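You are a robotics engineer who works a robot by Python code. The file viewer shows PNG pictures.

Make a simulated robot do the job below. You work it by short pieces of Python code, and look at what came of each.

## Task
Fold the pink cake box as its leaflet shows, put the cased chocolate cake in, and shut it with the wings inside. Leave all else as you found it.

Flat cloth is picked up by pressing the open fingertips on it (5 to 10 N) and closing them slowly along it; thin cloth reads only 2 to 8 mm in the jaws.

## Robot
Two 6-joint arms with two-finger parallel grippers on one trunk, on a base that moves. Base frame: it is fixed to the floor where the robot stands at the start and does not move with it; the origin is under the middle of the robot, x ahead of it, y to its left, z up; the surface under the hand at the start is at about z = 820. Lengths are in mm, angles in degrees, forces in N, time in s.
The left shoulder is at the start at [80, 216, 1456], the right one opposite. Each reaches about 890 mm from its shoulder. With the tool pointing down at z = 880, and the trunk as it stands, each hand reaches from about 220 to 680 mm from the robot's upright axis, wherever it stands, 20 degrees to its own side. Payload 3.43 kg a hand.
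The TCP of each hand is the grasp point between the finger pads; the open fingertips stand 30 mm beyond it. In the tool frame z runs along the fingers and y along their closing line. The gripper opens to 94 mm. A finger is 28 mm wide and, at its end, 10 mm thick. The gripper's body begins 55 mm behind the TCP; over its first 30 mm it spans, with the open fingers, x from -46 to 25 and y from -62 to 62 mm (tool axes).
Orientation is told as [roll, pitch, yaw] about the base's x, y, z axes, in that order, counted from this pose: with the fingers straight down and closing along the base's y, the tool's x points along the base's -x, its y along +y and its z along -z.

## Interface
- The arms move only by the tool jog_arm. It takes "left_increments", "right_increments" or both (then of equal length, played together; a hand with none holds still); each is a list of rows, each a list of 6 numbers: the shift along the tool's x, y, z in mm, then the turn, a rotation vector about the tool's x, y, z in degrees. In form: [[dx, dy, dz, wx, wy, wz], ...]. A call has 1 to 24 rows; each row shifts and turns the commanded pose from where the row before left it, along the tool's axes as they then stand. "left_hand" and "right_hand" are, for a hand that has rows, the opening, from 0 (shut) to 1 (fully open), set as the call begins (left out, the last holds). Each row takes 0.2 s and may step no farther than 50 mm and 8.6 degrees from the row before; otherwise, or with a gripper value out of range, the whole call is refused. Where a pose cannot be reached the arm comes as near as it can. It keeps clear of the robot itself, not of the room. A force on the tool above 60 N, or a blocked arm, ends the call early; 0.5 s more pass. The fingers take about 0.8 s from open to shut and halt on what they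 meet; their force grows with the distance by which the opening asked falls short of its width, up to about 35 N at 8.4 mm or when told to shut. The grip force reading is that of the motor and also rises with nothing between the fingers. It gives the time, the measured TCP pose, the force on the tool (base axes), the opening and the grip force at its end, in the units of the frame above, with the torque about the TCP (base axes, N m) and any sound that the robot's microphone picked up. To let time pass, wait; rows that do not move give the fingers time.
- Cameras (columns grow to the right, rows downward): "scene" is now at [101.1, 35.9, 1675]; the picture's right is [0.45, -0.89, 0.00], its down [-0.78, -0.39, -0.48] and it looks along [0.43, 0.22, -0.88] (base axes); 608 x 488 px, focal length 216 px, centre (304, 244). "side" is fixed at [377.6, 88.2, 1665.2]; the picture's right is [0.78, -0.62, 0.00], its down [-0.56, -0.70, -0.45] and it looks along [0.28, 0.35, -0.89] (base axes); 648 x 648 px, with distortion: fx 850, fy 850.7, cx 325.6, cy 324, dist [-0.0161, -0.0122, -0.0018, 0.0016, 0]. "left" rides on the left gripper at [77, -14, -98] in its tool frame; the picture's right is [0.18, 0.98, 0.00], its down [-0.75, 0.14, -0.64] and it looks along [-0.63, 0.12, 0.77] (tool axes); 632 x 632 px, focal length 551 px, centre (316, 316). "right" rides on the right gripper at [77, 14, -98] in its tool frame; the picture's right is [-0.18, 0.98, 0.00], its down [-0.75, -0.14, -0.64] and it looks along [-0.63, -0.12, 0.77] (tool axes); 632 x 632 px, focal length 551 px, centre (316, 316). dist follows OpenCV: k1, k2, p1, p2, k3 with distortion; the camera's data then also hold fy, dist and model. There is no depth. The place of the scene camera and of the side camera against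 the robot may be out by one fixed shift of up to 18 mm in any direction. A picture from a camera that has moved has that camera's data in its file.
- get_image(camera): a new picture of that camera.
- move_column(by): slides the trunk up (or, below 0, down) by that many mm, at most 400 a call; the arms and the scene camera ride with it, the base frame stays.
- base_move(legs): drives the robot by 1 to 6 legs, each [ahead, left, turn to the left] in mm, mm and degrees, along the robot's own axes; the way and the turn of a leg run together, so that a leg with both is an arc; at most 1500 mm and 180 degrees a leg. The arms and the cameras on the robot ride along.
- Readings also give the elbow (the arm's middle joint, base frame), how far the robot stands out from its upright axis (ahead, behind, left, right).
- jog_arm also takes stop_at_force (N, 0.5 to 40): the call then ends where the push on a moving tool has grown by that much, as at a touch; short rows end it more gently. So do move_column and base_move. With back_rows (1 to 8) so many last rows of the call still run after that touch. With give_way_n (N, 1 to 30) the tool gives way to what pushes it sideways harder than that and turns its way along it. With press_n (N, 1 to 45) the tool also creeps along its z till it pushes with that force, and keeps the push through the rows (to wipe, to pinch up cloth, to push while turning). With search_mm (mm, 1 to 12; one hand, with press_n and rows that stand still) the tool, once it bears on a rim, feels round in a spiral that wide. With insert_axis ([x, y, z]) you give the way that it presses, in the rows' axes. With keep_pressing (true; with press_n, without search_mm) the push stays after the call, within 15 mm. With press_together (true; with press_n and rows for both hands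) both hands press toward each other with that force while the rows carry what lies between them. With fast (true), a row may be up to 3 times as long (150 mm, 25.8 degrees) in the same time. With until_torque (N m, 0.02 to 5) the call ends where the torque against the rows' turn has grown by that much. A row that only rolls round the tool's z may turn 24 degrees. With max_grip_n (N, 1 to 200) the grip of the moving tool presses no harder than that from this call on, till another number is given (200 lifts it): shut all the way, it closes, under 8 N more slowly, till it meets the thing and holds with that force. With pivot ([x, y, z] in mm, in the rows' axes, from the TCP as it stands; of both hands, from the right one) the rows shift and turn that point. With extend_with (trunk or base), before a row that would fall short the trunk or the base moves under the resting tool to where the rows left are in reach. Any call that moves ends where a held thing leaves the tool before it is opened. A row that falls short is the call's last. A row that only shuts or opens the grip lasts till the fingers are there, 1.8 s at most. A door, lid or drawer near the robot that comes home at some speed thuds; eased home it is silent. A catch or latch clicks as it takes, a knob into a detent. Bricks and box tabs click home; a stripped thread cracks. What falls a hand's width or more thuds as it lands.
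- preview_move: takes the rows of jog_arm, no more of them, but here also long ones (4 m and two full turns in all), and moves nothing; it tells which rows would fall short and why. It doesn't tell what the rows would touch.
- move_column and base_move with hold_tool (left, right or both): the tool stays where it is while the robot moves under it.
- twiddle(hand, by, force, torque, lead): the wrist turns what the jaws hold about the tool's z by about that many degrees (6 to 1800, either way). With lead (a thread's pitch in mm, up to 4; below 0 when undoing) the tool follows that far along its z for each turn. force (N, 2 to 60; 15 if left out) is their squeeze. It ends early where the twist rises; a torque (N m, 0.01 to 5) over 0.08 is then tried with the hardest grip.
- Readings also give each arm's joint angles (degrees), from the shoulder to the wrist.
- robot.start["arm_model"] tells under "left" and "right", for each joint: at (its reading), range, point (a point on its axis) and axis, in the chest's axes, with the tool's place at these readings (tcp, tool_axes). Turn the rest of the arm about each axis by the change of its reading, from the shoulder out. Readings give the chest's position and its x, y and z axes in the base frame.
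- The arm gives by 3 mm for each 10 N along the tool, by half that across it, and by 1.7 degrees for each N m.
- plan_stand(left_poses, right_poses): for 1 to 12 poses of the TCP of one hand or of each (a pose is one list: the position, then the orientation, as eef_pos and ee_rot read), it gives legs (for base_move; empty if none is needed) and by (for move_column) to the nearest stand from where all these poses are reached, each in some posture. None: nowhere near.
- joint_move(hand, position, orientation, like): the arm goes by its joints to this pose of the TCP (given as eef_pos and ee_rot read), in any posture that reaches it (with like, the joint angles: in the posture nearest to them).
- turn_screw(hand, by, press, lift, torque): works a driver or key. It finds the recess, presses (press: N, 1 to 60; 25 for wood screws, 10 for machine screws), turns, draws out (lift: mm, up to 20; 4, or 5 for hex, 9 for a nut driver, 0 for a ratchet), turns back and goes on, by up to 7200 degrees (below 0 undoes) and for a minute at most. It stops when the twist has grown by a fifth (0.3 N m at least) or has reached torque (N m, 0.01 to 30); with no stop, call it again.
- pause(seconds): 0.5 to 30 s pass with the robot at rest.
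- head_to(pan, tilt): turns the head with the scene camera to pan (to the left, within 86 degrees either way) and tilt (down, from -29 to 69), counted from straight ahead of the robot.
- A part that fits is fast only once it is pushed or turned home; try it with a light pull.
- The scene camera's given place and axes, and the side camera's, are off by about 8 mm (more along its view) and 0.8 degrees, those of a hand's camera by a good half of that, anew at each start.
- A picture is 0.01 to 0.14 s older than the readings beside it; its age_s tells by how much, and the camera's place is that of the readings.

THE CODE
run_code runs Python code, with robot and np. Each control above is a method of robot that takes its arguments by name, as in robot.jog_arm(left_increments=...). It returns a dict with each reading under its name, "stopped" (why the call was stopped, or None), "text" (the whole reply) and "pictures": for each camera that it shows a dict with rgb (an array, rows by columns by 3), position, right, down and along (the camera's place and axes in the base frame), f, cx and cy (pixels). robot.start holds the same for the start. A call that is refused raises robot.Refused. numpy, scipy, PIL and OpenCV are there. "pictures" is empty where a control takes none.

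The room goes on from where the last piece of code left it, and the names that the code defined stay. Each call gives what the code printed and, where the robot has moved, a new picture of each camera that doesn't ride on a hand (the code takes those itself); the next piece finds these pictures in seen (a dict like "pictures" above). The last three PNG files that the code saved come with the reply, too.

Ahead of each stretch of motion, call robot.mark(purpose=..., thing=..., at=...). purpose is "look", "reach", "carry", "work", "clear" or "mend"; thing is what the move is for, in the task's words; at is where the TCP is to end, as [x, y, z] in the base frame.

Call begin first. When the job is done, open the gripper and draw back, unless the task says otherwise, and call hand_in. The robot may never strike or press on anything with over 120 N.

Request:
begin()

```text
The code runs in /workdir/runs/start0.
clock: 0.0
left_eef_pos: [440.1, 496.4, 1010.6]
left_ee_rot: [0.1, -0.1, 0.0]
left_force: [0.6, 1.0, -0.9]
left_torque: [0.0, 0.01, 0.01]
left_opening: 94.0
left_grip_force: 0.1
left_joint angles: [38.0, 18.5, 0.0, 94.9, 0.0, -113.1, -38.0]
left_elbow: [195.6, 307.2, 1125.1]
right_eef_pos: [557.3, 76.1, 997.1]
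right_ee_rot: [0.0, 0.0, 0.1]
right_force: [0.3, 0.6, -0.1]
right_torque: [0.0, -0.01, -0.01]
right_opening: 94.0
right_grip_force: 0.1
right_joint angles: [-31.4, 35.5, 0.0, 64.8, 0.0, -100.3, 31.5]
right_elbow: [285.1, -89.2, 1181.0]
trunk travel left (down, up): [-787.0, 53.0]
robot x, y, heading: [-0.8, -2.5, -0.1]
stands out: [610.0, 332.0, 559.0, 312.0]
chest position: [0.8, 0.2, 1456.1]
chest axes: [[1.0, 0.0, -0.0002], [0.0, 1.0, -0.0001], [0.0002, 0.0001, 1.0]]
head pan, tilt: [26.8, 61.1]
at 0 s; pictures: scene, side
```

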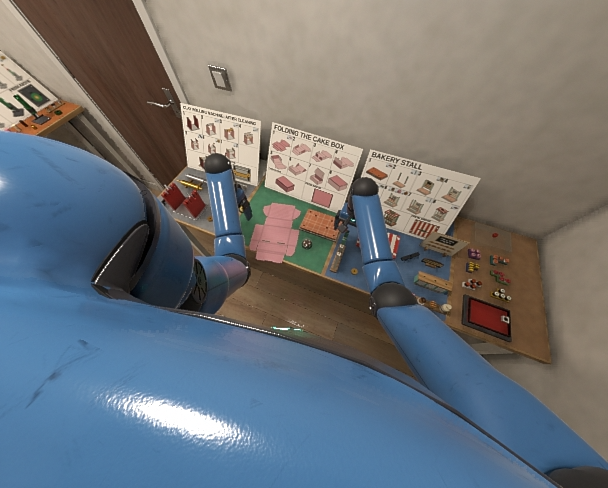

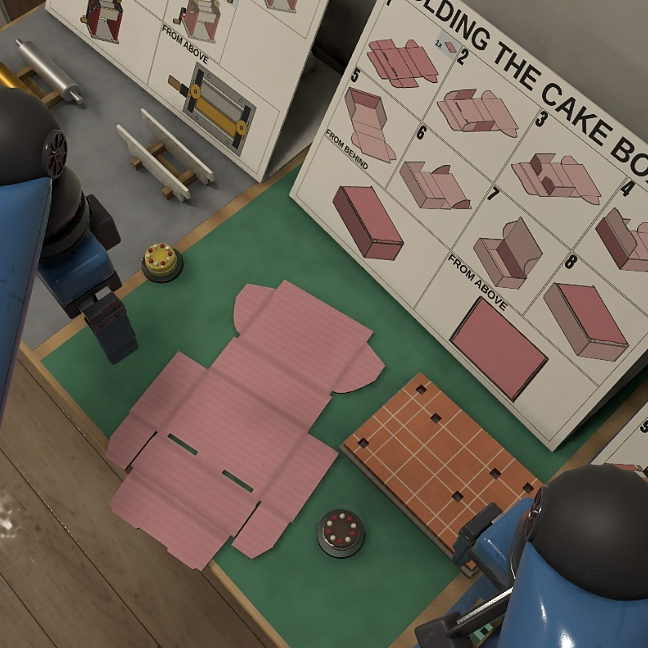

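```python
from PIL import Image
import cv2, json
print(robot.start.keys())
for k,v in robot.start.items():
    if k not in('pictures','text'): print(k,v)
P={}
for c in ['scene','side','left','right']:
    r=robot.get_image(camera=c)
    P[c]=r['pictures'][c]
    print({k:v for k,v in P[c].items() if k!='rgb'})
Image.fromarray(P['left']['rgb']).save('l.png');Image.fromarray(P['right']['rgb']).save('r.png')
im=Image.fromarray(P['side']['rgb']).crop((280,0,648,450)); im.resize((im.width*3,im.height*3),Image.LANCZOS).save('s.png')
```

```text
dict_keys(['stopped', 'text', 'clock', 'left_eef_pos', 'left_ee_rot', 'left_force', 'left_torque', 'left_opening', 'left_grip_force', 'left_joint angles', 'left_elbow', 'right_eef_pos', 'right_ee_rot', 'right_force', 'right_torque', 'right_opening', 'right_grip_force', 'right_joint angles', 'right_elbow', 'trunk travel left (down, up)', 'robot x, y, heading', 'stands out', 'chest position', 'chest axes', 'head pan, tilt', 'pictures', 'arm_model'])
stopped None
clock 0.0
left_eef_pos [440.1, 496.4, 1010.6]
left_ee_rot [0.1, -0.1, 0.0]
left_force [0.6, 1.0, -0.9]
left_torque [0.0, 0.01, 0.01]
left_opening 94.0
left_grip_force 0.1
left_joint angles [38.0, 18.5, 0.0, 94.9, 0.0, -113.1, -38.0]
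left_elbow [195.6, 307.2, 1125.1]
right_eef_pos [557.3, 76.1, 997.1]
right_ee_rot [0.0, 0.0, 0.1]
right_force [0.3, 0.6, -0.1]
right_torque [0.0, -0.01, -0.01]
right_opening 94.0
right_grip_force 0.1
right_joint angles [-31.4, 35.5, 0.0, 64.8, 0.0, -100.3, 31.5]
right_elbow [285.1, -89.2, 1181.0]
trunk travel left (down, up) [-787.0, 53.0]
robot x, y, heading [-0.8, -2.5, -0.1]
stands out [610.0, 332.0, 559.0, 312.0]
chest position [0.8, 0.2, 1456.1]
chest axes [[1.0, 0.0, -0.0002], [0.0, 1.0, -0.0001], [0.0002, 0.0001, 1.0]]
head pan, tilt [26.8, 61.1]
arm_model {'left': {'at': [37.99, 18.46, 0.0, 94.88, 0.0, -113.14, -37.99], 'range': [[-107.0, 107.0], [-66.0, 124.0], [0.0, 0.0], [2.0, 147.0], [-164.0, 164.0], [-115.0, 115.0], [-172.0, 172.0]], 'point': [[79.6, 215.4, 102.1], [79.7, 215.4, 0.3], [106.8, 236.7, -102.9], [197.9, 307.8, -331.8], [282.9, 374.2, -325.5], [439.2, 496.2, -239.9], [439.4, 496.4, -309.9]], 'axis': [[-0.0002, -0.0001, 1.0], [0.6156, -0.7881, 0.0], [0.0, 0.0, 0.0], [0.6156, -0.7881, 0.0], [-0.7235, -0.5651, -0.3964], [0.6156, -0.7881, 0.0], [-0.003, -0.0023, 1.0]], 'slides': [False, False, False, False, False, False, False], 'tcp': [439.8, 496.7, -444.9], 'tool_axes': [[-1.0, 0.0, -0.003], [0.0, 1.0, 0.0023], [0.003, 0.0023, -1.0]]}, 'right': {'at': [-31.43, 35.54, 0.0, 64.76, 0.01, -100.3, 31.47], 'range': [[-107.0, 107.0], [-66.0, 124.0], [0.0, 0.0], [2.0, 147.0], [-164.0, 164.0], [-115.0, 115.0], [-172.0, 172.0]], 'point': [[79.6, -215.8, 102.1], [79.7, -215.8, 0.2], [133.6, -182.8, -88.3], [285.2, -90.2, -273.1], [376.1, -34.6, -291.3], [557.4, 76.2, -252.7], [557.4, 76.2, -322.7]], 'axis': [[0.0002, 0.0001, -1.0], [0.5215, -0.8533, 0.0], [0.0, 0.0, 0.0], [0.5215, -0.8533, 0.0], [0.8395, 0.513, 0.1791], [0.5215, -0.8533, -0.0002], [0.0001, 0.0003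, -1.0]], 'slides': [False, False, False, False, False, False, False], 'tcp': [557.5, 76.2, -457.7], 'tool_axes': [[-1.0, 0.0007, -0.0001], [0.0007, 1.0, 0.0003], [0.0001, 0.0003, -1.0]]}}
{'position': array([ 101.1,   35.9, 1675. ]), 'right': array([ 0.4504, -0.8928,  0.    ]), 'down': array([-0.7817, -0.3943, -0.4832]), 'along': array([ 0.4314,  0.2176, -0.8755]), 'f': 215.8, 'cx': 304.0, 'cy': 244.0, 'age_s': 0.035}
{'position': array([ 377.6,   88.2, 1665.2]), 'right': array([ 0.7808, -0.6248,  0.    ]), 'down': array([-0.5583, -0.6977, -0.4489]), 'along': array([ 0.2805,  0.3505, -0.8936]), 'f': 850.0, 'cx': 325.6, 'cy': 324.0, 'fy': 850.7, 'dist': array([-0.0161, -0.0122, -0.0018,  0.0016,  0.    ]), 'model': 'radial', 'age_s': 0.022}
{'position': array([ 363.6,  483.1, 1107.6]), 'right': array([-0.1836,  0.983 ,  0.0024]), 'down': array([0.7527, 0.139 , 0.6435]), 'along': array([ 0.6323,  0.12  , -0.7654]), 'f': 551.3, 'cx': 316.0, 'cy': 316.0, 'age_s': 0.026}
{'position': array([ 480. ,   91.5, 1096.1]), 'right': array([ 1.843e-01,  9.829e-01, -3.000e-04]), 'down': array([ 0.7536, -0.1412,  0.642 ]), 'along': array([ 0.6309, -0.1186, -0.7667]), 'f': 551.3, 'cx': 316.0, 'cy': 316.0, 'age_s': 0.028}
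at 0 s; pictures: l.png, r.png, s.png
```

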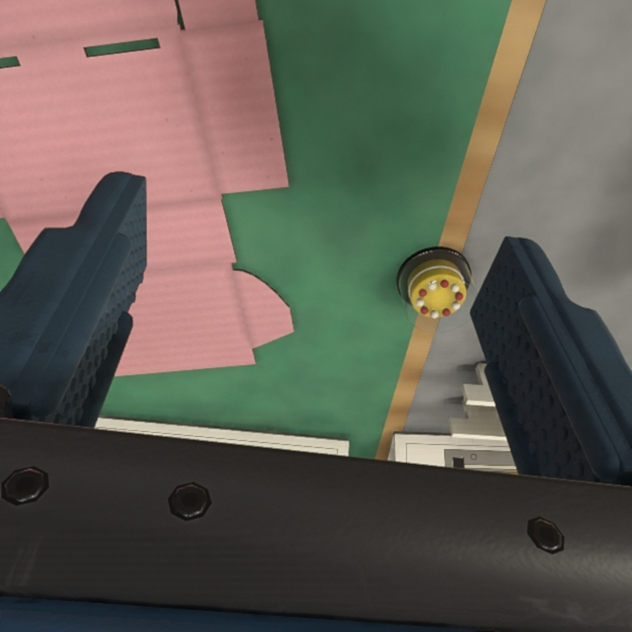

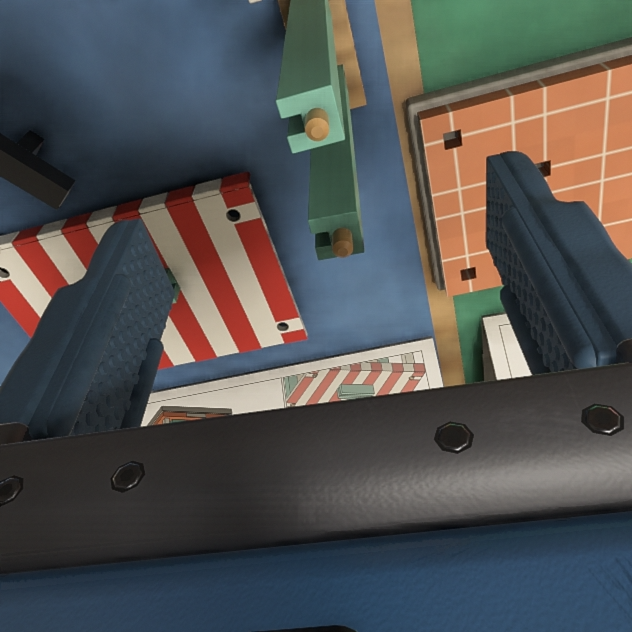

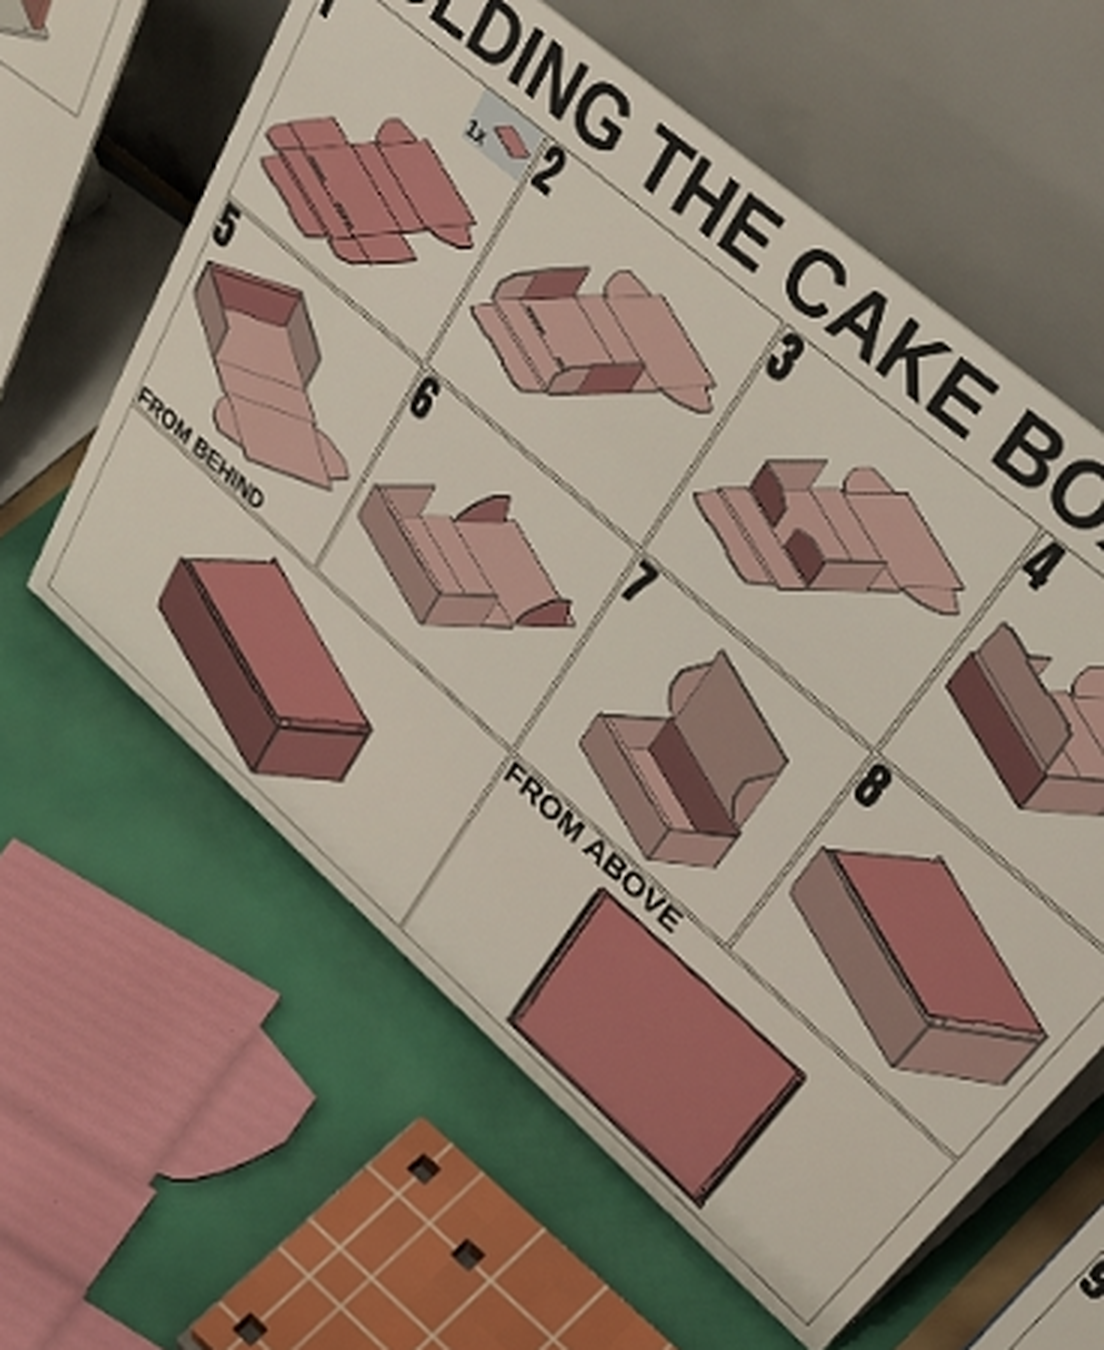

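```python
from scipy.spatial.transform import Rotation as Rot
def Kd(c):
    K=np.array([[c['f'],0,c['cx']],[0,c.get('fy',c['f']),c['cy']],[0,0,1.]])
    return K,np.array(c.get('dist',np.zeros(5)),float)
def Rc(c):
    R=np.array([c['right'],c['down'],c['along']],float)
    u,s,vt=np.linalg.svd(R); return u@vt
def proj(c,X):
    X=np.asarray(X,float); sh=X.shape[:-1]
    Y=(X.reshape(-1,3)-c['position'])@Rc(c).T
    K,d=Kd(c)
    x=Y[:,0]/Y[:,2];y=Y[:,1]/Y[:,2];r2=x*x+y*y
    k=1+d[0]*r2+d[1]*r2**2+d[4]*r2**3
    xd=x*k+2*d[2]*x*y+d[3]*(r2+2*x*x); yd=y*k+d[2]*(r2+2*y*y)+2*d[3]*x*y
    o=np.stack([K[0,0]*xd+K[0,2],K[1,1]*yd+K[1,2]],-1)
    o[Y[:,2]<=1]=-1e4
    return o.reshape(sh+(2,))
def ray(c,uv):
    K,d=Kd(c)
    p=cv2.undistortPoints(np.array([[uv]],float),K,d)[0,0]
    v=Rc(c).T@np.array([p[0],p[1],1]); return v/np.linalg.norm(v)
def onz(c,uv,z):
    v=ray(c,uv); return c['position']+v*(z-c['position'][2])/v[2]
def ortho(c,x0,x1,y0,y1,z,s=2,grid=50):
    # up=+x, left=+y
    xs=np.arange(x1,x0,-1/s); ys=np.arange(y1,y0,-1/s)
    X,Y=np.meshgrid(xs,ys,indexing='ij')
    uv=proj(c,np.stack([X,Y,np.full_like(X,z)],-1)).astype(np.float32)
    im=cv2.remap(c['rgb'],uv[...,0],uv[...,1],cv2.INTER_CUBIC)
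    im=np.ascontiguousarray(im)
    if grid:
        for x in range(int(np.ceil(x0/grid))*grid,int(x1),grid):
            r=int((x1-x)*s); cv2.line(im,(0,r),(12,r),(255,255,0),1); cv2.putText(im,str(x),(14,r+4),0,0.4,(255,255,0))
            for y in range(int(np.ceil(y0/grid))*grid,int(y1),grid):
                cv2.drawMarker(im,(int((y1-y)*s),r),(255,255,0),0,5)
        for y in range(int(np.ceil(y0/grid))*grid,int(y1),grid):
            q=int((y1-y)*s); cv2.putText(im,str(y),(q-12,12),0,0.4,(255,255,0))
    return im
def avg(cam,n=6):
    ims=[robot.get_image(camera=cam)['pictures'][cam] for i in range(n)]
    c=dict(ims[-1]); c['rgb']=np.mean([i['rgb'].astype(float) for i in ims],0).round().astype(np.uint8); return c
def save(a,n): Image.fromarray(a).save(n)
def crop(c,box,s,n):
    im=Image.fromarray(c['rgb']).crop(box); im.resize((int(im.width*s),int(im.height*s)),Image.LANCZOS).save(n)
S0=avg('side',8); L0=avg('left',4); C0=avg('scene',6); R0=avg('right',2)
save(ortho(S0,200,780,50,650,820,2),'o.png')
save(ortho(L0,200,780,50,650,820,2),'ol.png')
crop(C0,(200,100,420,300),5,'c.png')
```

```text
at 0 s; pictures: o.png, ol.png, c.png
```

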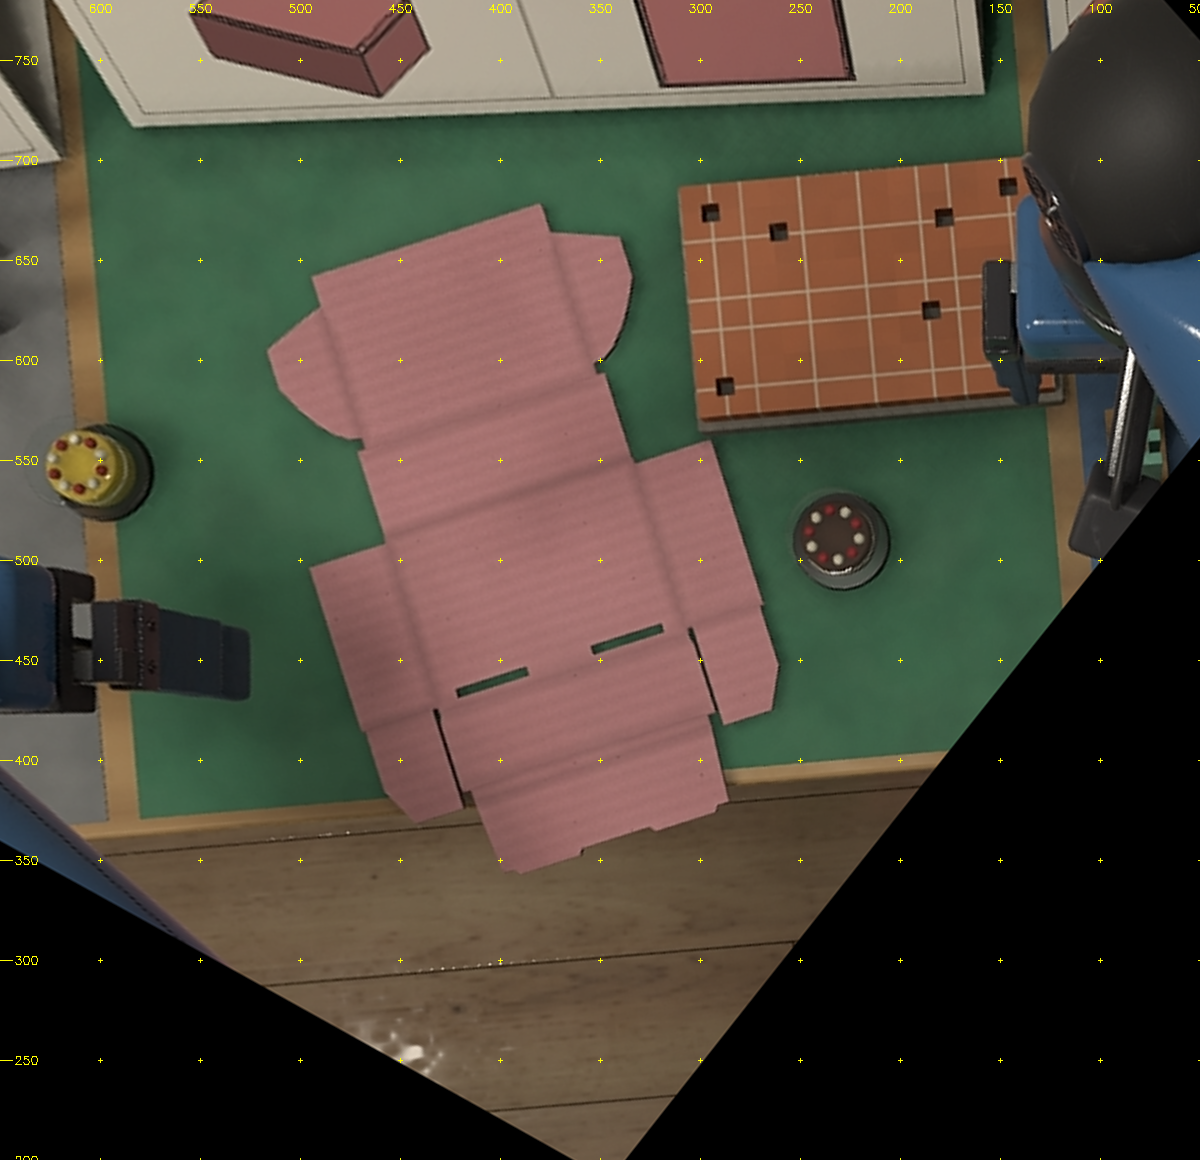

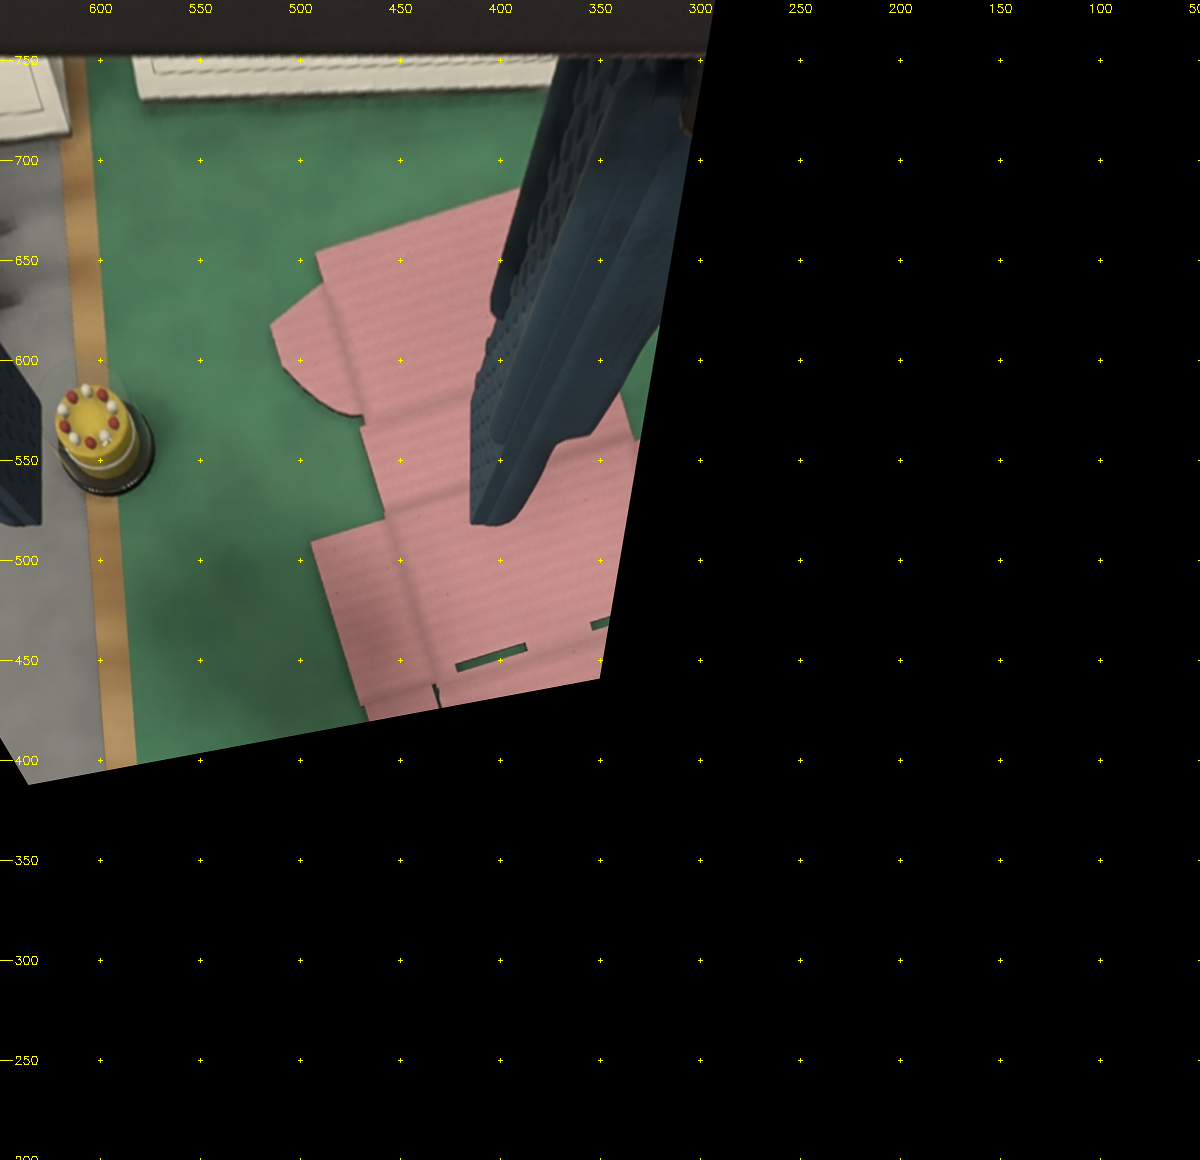

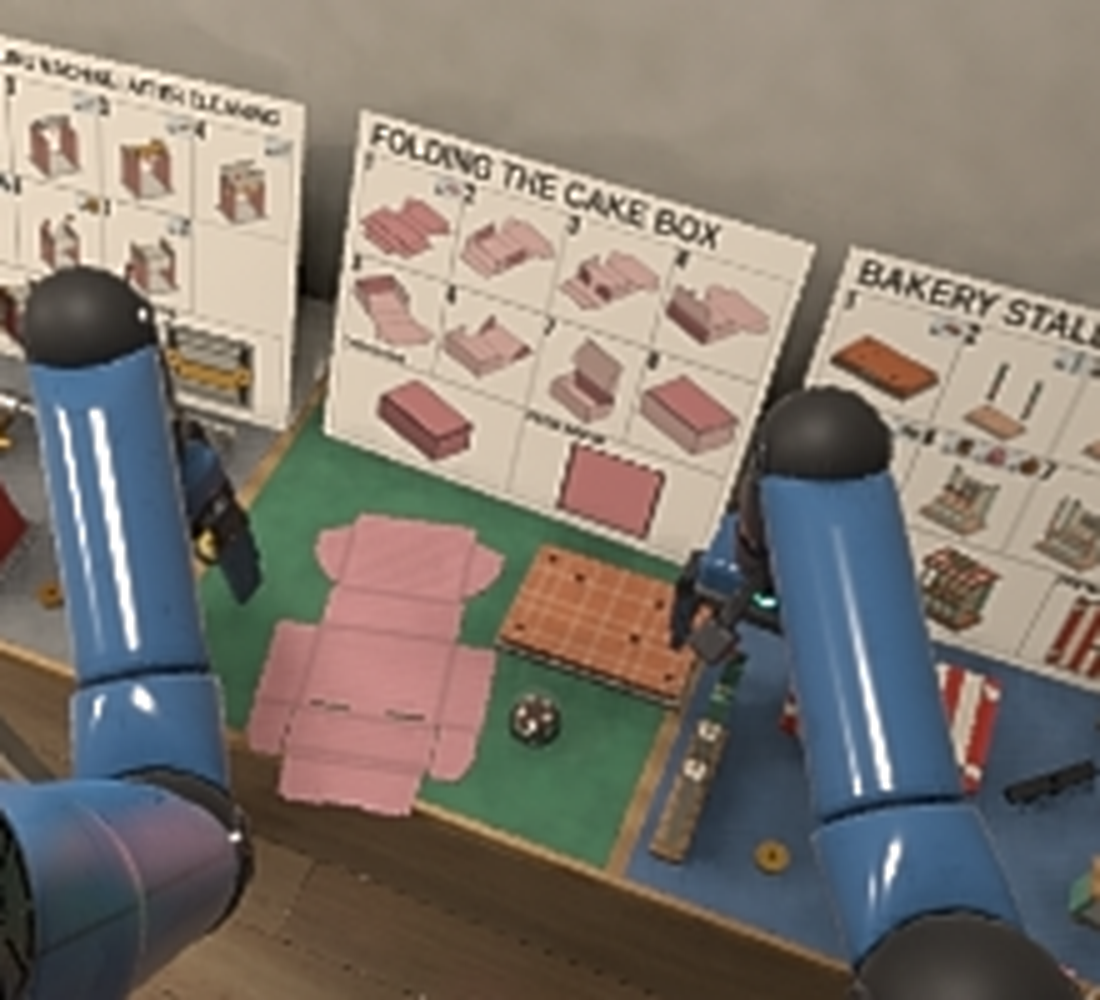

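```python
S0=avg('side',16)
# leaflet plane
A=onz(S0,(291,195),822);B=onz(S0,(553,451),822)
print(A,B)
e=(B-A)/np.linalg.norm(B-A)
# find tilt so left edge passes via (379,0)
n=np.cross([0,0,1],e)
best=min([(np.linalg.norm(proj(S0,A+h*(np.cos(np.radians(t))*np.array([0,0,1])+np.sin(np.radians(t))*n))-[378,0]),t,h) for t in range(0,60) for h in range(100,400,2)])
print(best); t=np.radians(best[1]); up=np.cos(t)*np.array([0,0,1])+np.sin(t)*n
s=3.5
U,V=np.meshgrid(np.arange(-5,435,1/s),np.arange(330,-5,-1/s))
uv=proj(S0,A+U[...,None]*e+V[...,None]*up).astype(np.float32)
save(cv2.remap(S0['rgb'],uv[...,0],uv[...,1],cv2.INTER_CUBIC),'leaf.png')
def orthoF(c,O,ang,u0,u1,v0,v1,z,s=4,grid=20,enh=1):
    a=np.radians(ang);eu=np.array([np.cos(a),np.sin(a),0]);ev=np.array([-np.sin(a),np.cos(a),0])
    U,V=np.meshgrid(np.arange(u1,u0,-1/s),np.arange(v1,v0,-1/s),indexing='ij')
    X=np.array([O[0],O[1],z])+U[...,None]*eu+V[...,None]*ev
    uv=proj(c,X).astype(np.float32)
    im=np.ascontiguousarray(cv2.remap(c['rgb'],uv[...,0],uv[...,1],cv2.INTER_CUBIC))
    if enh!=1: im=np.clip((im.astype(float)-110)*enh+120,0,255).astype(np.uint8)
    for x in range(int(np.ceil(u0/grid))*grid,int(u1),grid):
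        r=int((u1-x)*s); cv2.putText(im,str(x),(2,r+4),0,0.4,(255,255,0))
        for y in range(int(np.ceil(v0/grid))*grid,int(v1),grid):
            cv2.drawMarker(im,(int((v1-y)*s),r),(255,255,0),0,3)
    for y in range(int(np.ceil(v0/grid))*grid,int(v1),grid):
        cv2.putText(im,str(y),(int((v1-y)*s)-10,12),0,0.4,(255,255,0))
    return im
save(orthoF(S0,[487,381.5],17.5,-145,185,-135,135,821,4,enh=2),'o.png')
save(orthoF(L0,[499,381.5],17.5,-145,185,-135,135,821,4,enh=1.5),'ol.png')
```

```text
[718.03806373 580.2302958  822.        ] [733.89511571 157.36336988 822.        ]
(np.float64(1.0909281444434196), 29, 256)
at 0 s; pictures: leaf.png, o.png, ol.png
```

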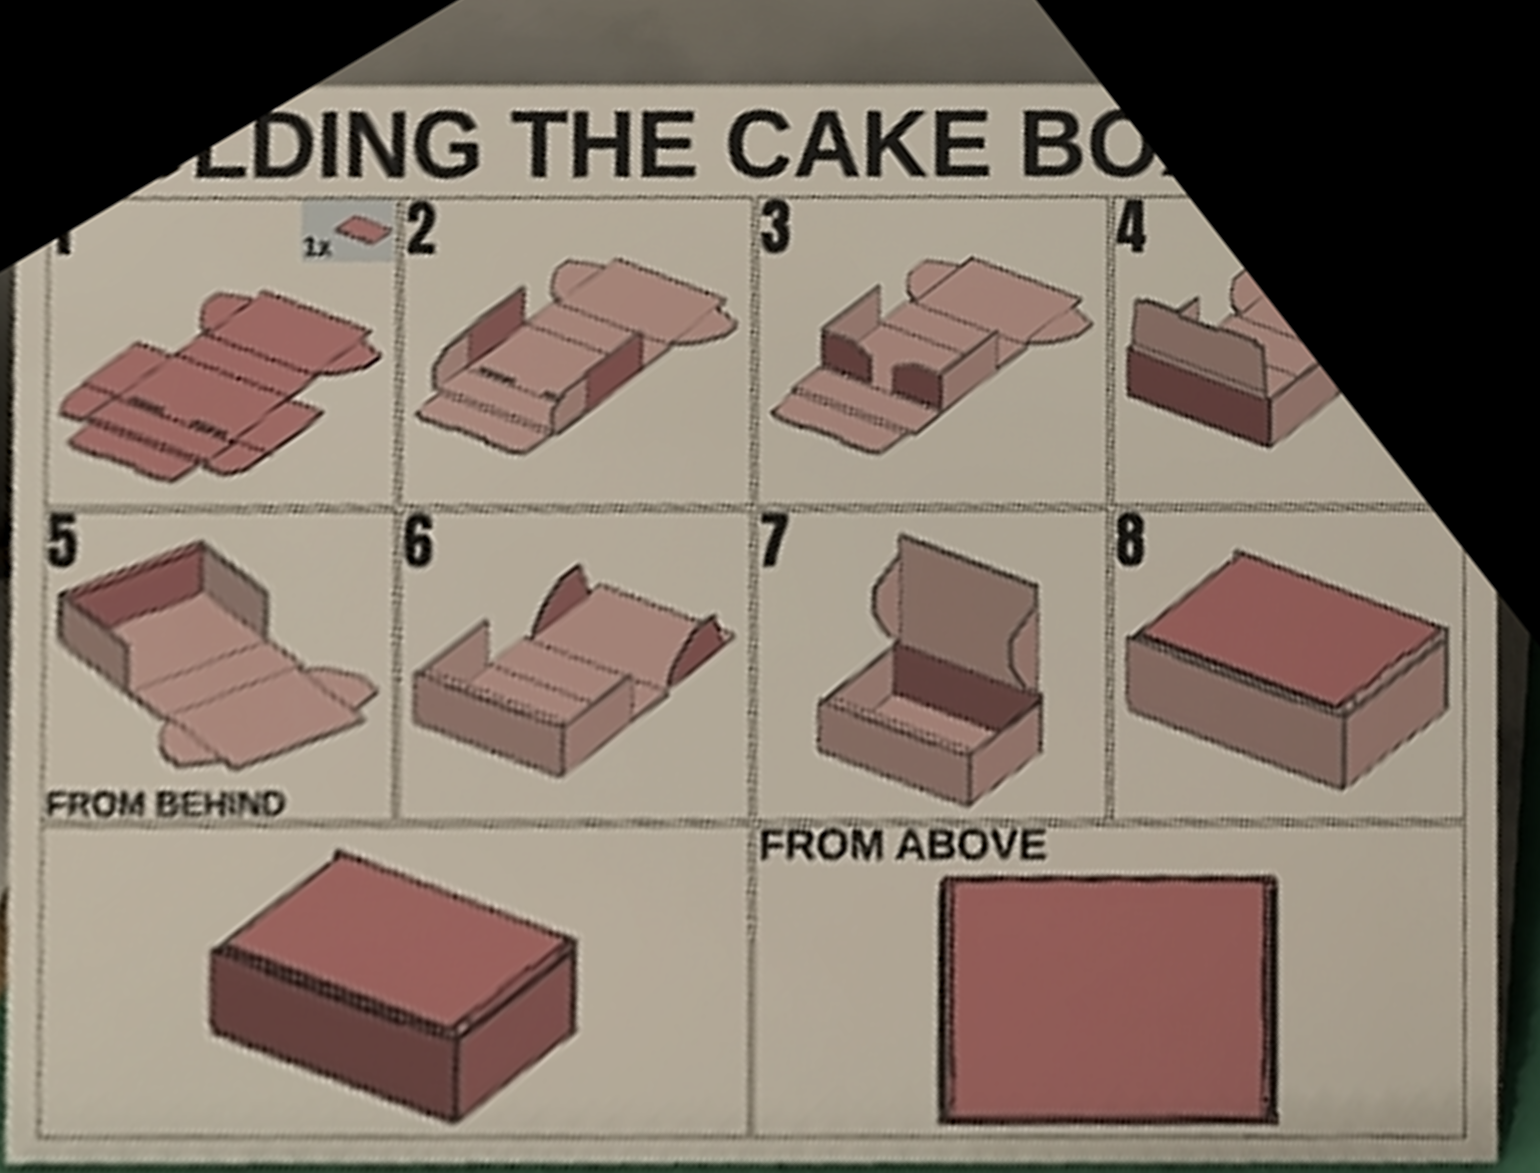

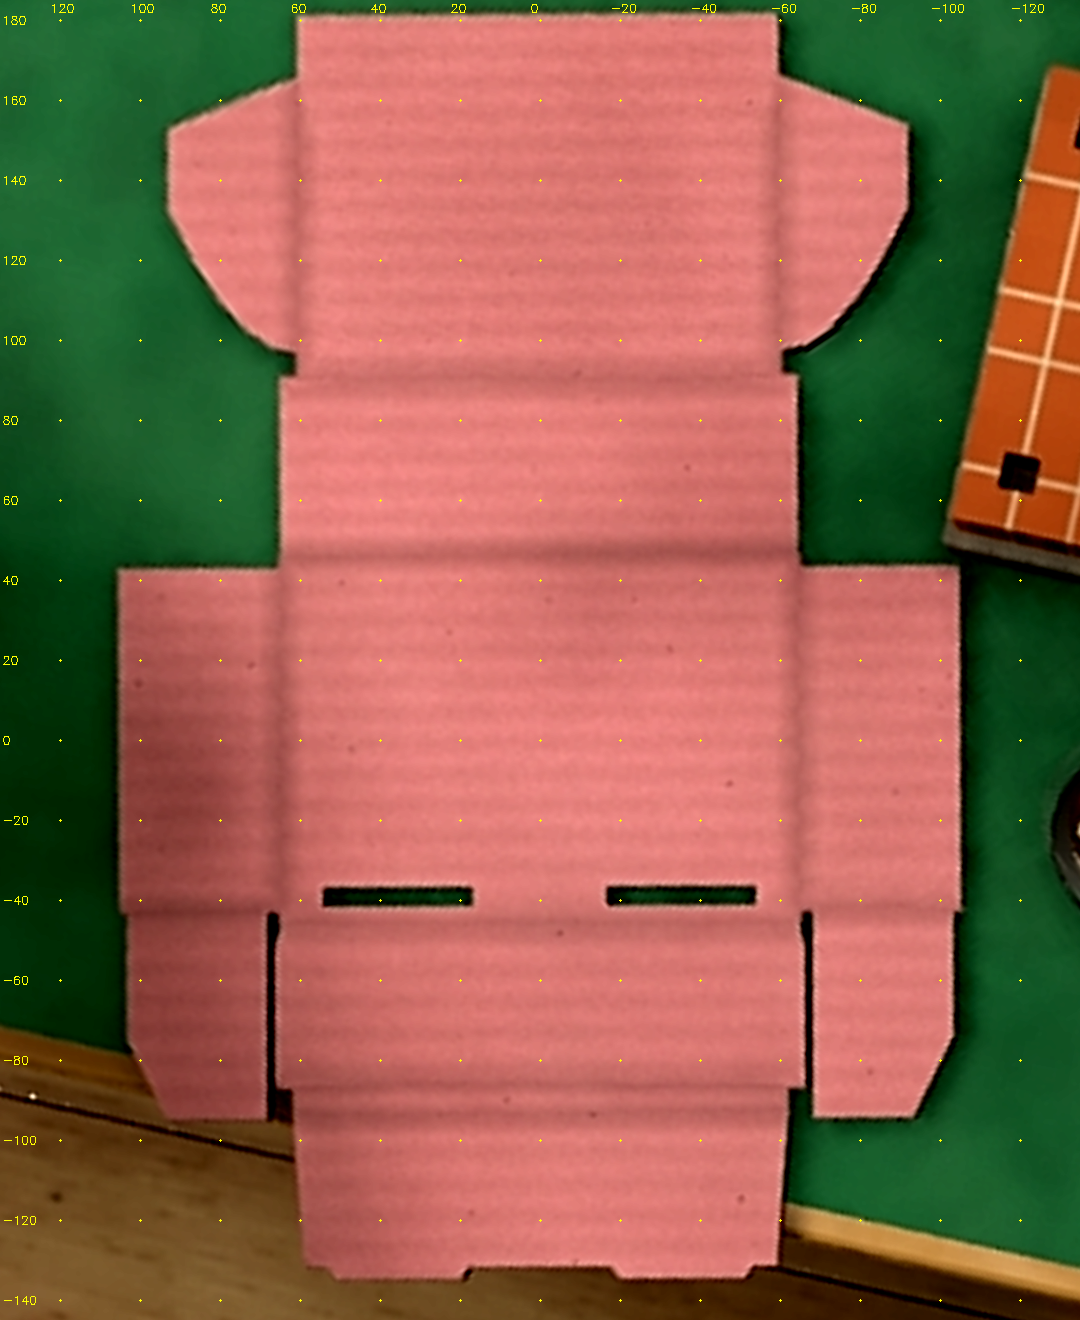

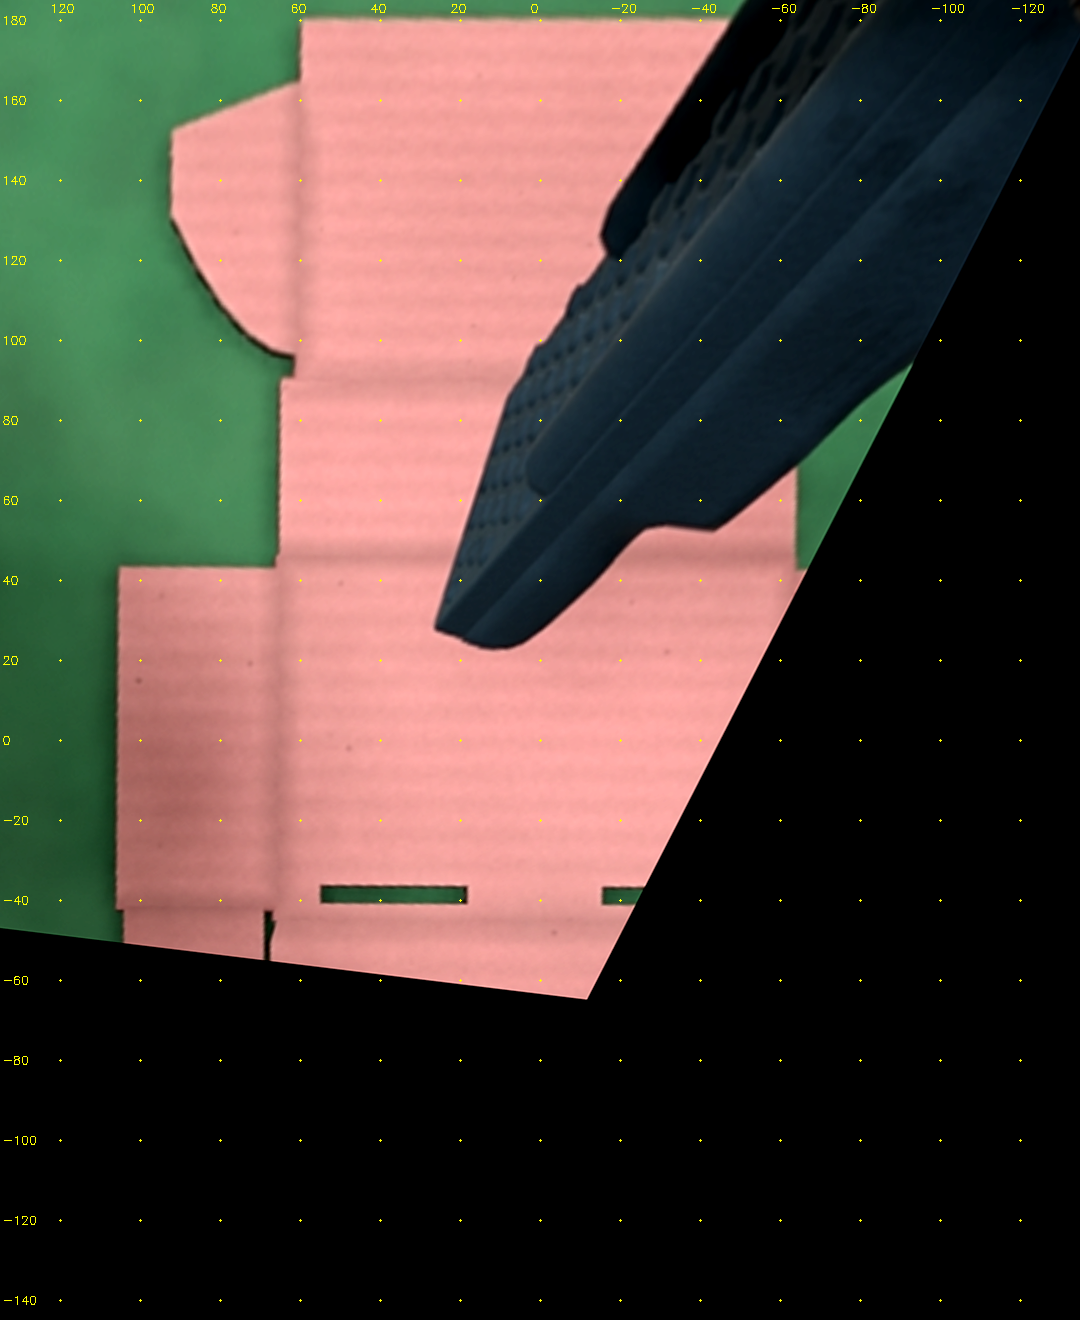

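```python
R00=np.diag([-1.,1,-1])
def Rt(rot): return Rot.from_euler('xyz',rot,degrees=True).as_matrix()@R00
def rpy(R): return Rot.from_matrix(R@R00.T).as_euler('xyz',degrees=True)
st=robot.start
def planeview(c,O,e1,e2,a0,a1,b0,b1,s=8,grid=10,gain=1):
    A,B=np.meshgrid(np.arange(a0,a1,1/s),np.arange(b0,b1,1/s))
    uv=proj(c,np.array(O)+A[...,None]*np.array(e1)+B[...,None]*np.array(e2)).astype(np.float32)
    im=cv2.remap(c['rgb'],uv[...,0],uv[...,1],cv2.INTER_CUBIC)
    im=np.ascontiguousarray(np.clip(im.astype(float)*gain,0,255).astype(np.uint8))
    for a in range(int(np.ceil(a0/grid))*grid,int(a1),grid):
        cv2.putText(im,str(a),(int((a-a0)*s)-8,12),0,0.4,(255,255,0))
        for b in range(int(np.ceil(b0/grid))*grid,int(b1),grid):
            cv2.drawMarker(im,(int((a-a0)*s),int((b-b0)*s)),(255,255,0),0,3)
    for b in range(int(np.ceil(b0/grid))*grid,int(b1),grid): cv2.putText(im,str(b),(2,int((b-b0)*s)+4),0,0.4,(255,255,0))
    return im
R=Rt(st['left_ee_rot']);p=np.array(st['left_eef_pos'])
save(planeview(L0,p+14*R[:,0],R[:,1],R[:,2],-80,80,-60,45,7,gain=2),'f1.png')
save(np.hstack([planeview(L0,p+sg*47*R[:,1],R[:,0],R[:,2],-35,35,-60,45,7,gain=2) for sg in(-1,1)]),'f2.png')
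a=Image.fromarray(np.clip(S0['rgb']*1.8,0,255).astype(np.uint8))
w=Image.new('RGB',(1500,900)); w.paste(a.crop((0,160,160,385)).resize((640,900),Image.LANCZOS),(0,0)); w.paste(a.crop((400,450,615,648)).resize((860,792),Image.LANCZOS),(640,0)); w.save('f3.png')
print(robot.start['text'])
```

```text
clock: 0.0
left_eef_pos: [440.1, 496.4, 1010.6]
left_ee_rot: [0.1, -0.1, 0.0]
left_force: [0.6, 1.0, -0.9]
left_torque: [0.0, 0.01, 0.01]
left_opening: 94.0
left_grip_force: 0.1
left_joint angles: [38.0, 18.5, 0.0, 94.9, 0.0, -113.1, -38.0]
left_elbow: [195.6, 307.2, 1125.1]
right_eef_pos: [557.3, 76.1, 997.1]
right_ee_rot: [0.0, 0.0, 0.1]
right_force: [0.3, 0.6, -0.1]
right_torque: [0.0, -0.01, -0.01]
right_opening: 94.0
right_grip_force: 0.1
right_joint angles: [-31.4, 35.5, 0.0, 64.8, 0.0, -100.3, 31.5]
right_elbow: [285.1, -89.2, 1181.0]
trunk travel left (down, up): [-787.0, 53.0]
robot x, y, heading: [-0.8, -2.5, -0.1]
stands out: [610.0, 332.0, 559.0, 312.0]
chest position: [0.8, 0.2, 1456.1]
chest axes: [[1.0, 0.0, -0.0002], [0.0, 1.0, -0.0001], [0.0002, 0.0001, 1.0]]
head pan, tilt: [26.8, 61.1]
at 0 s; pictures: f1.png, f2.png, f3.png
```

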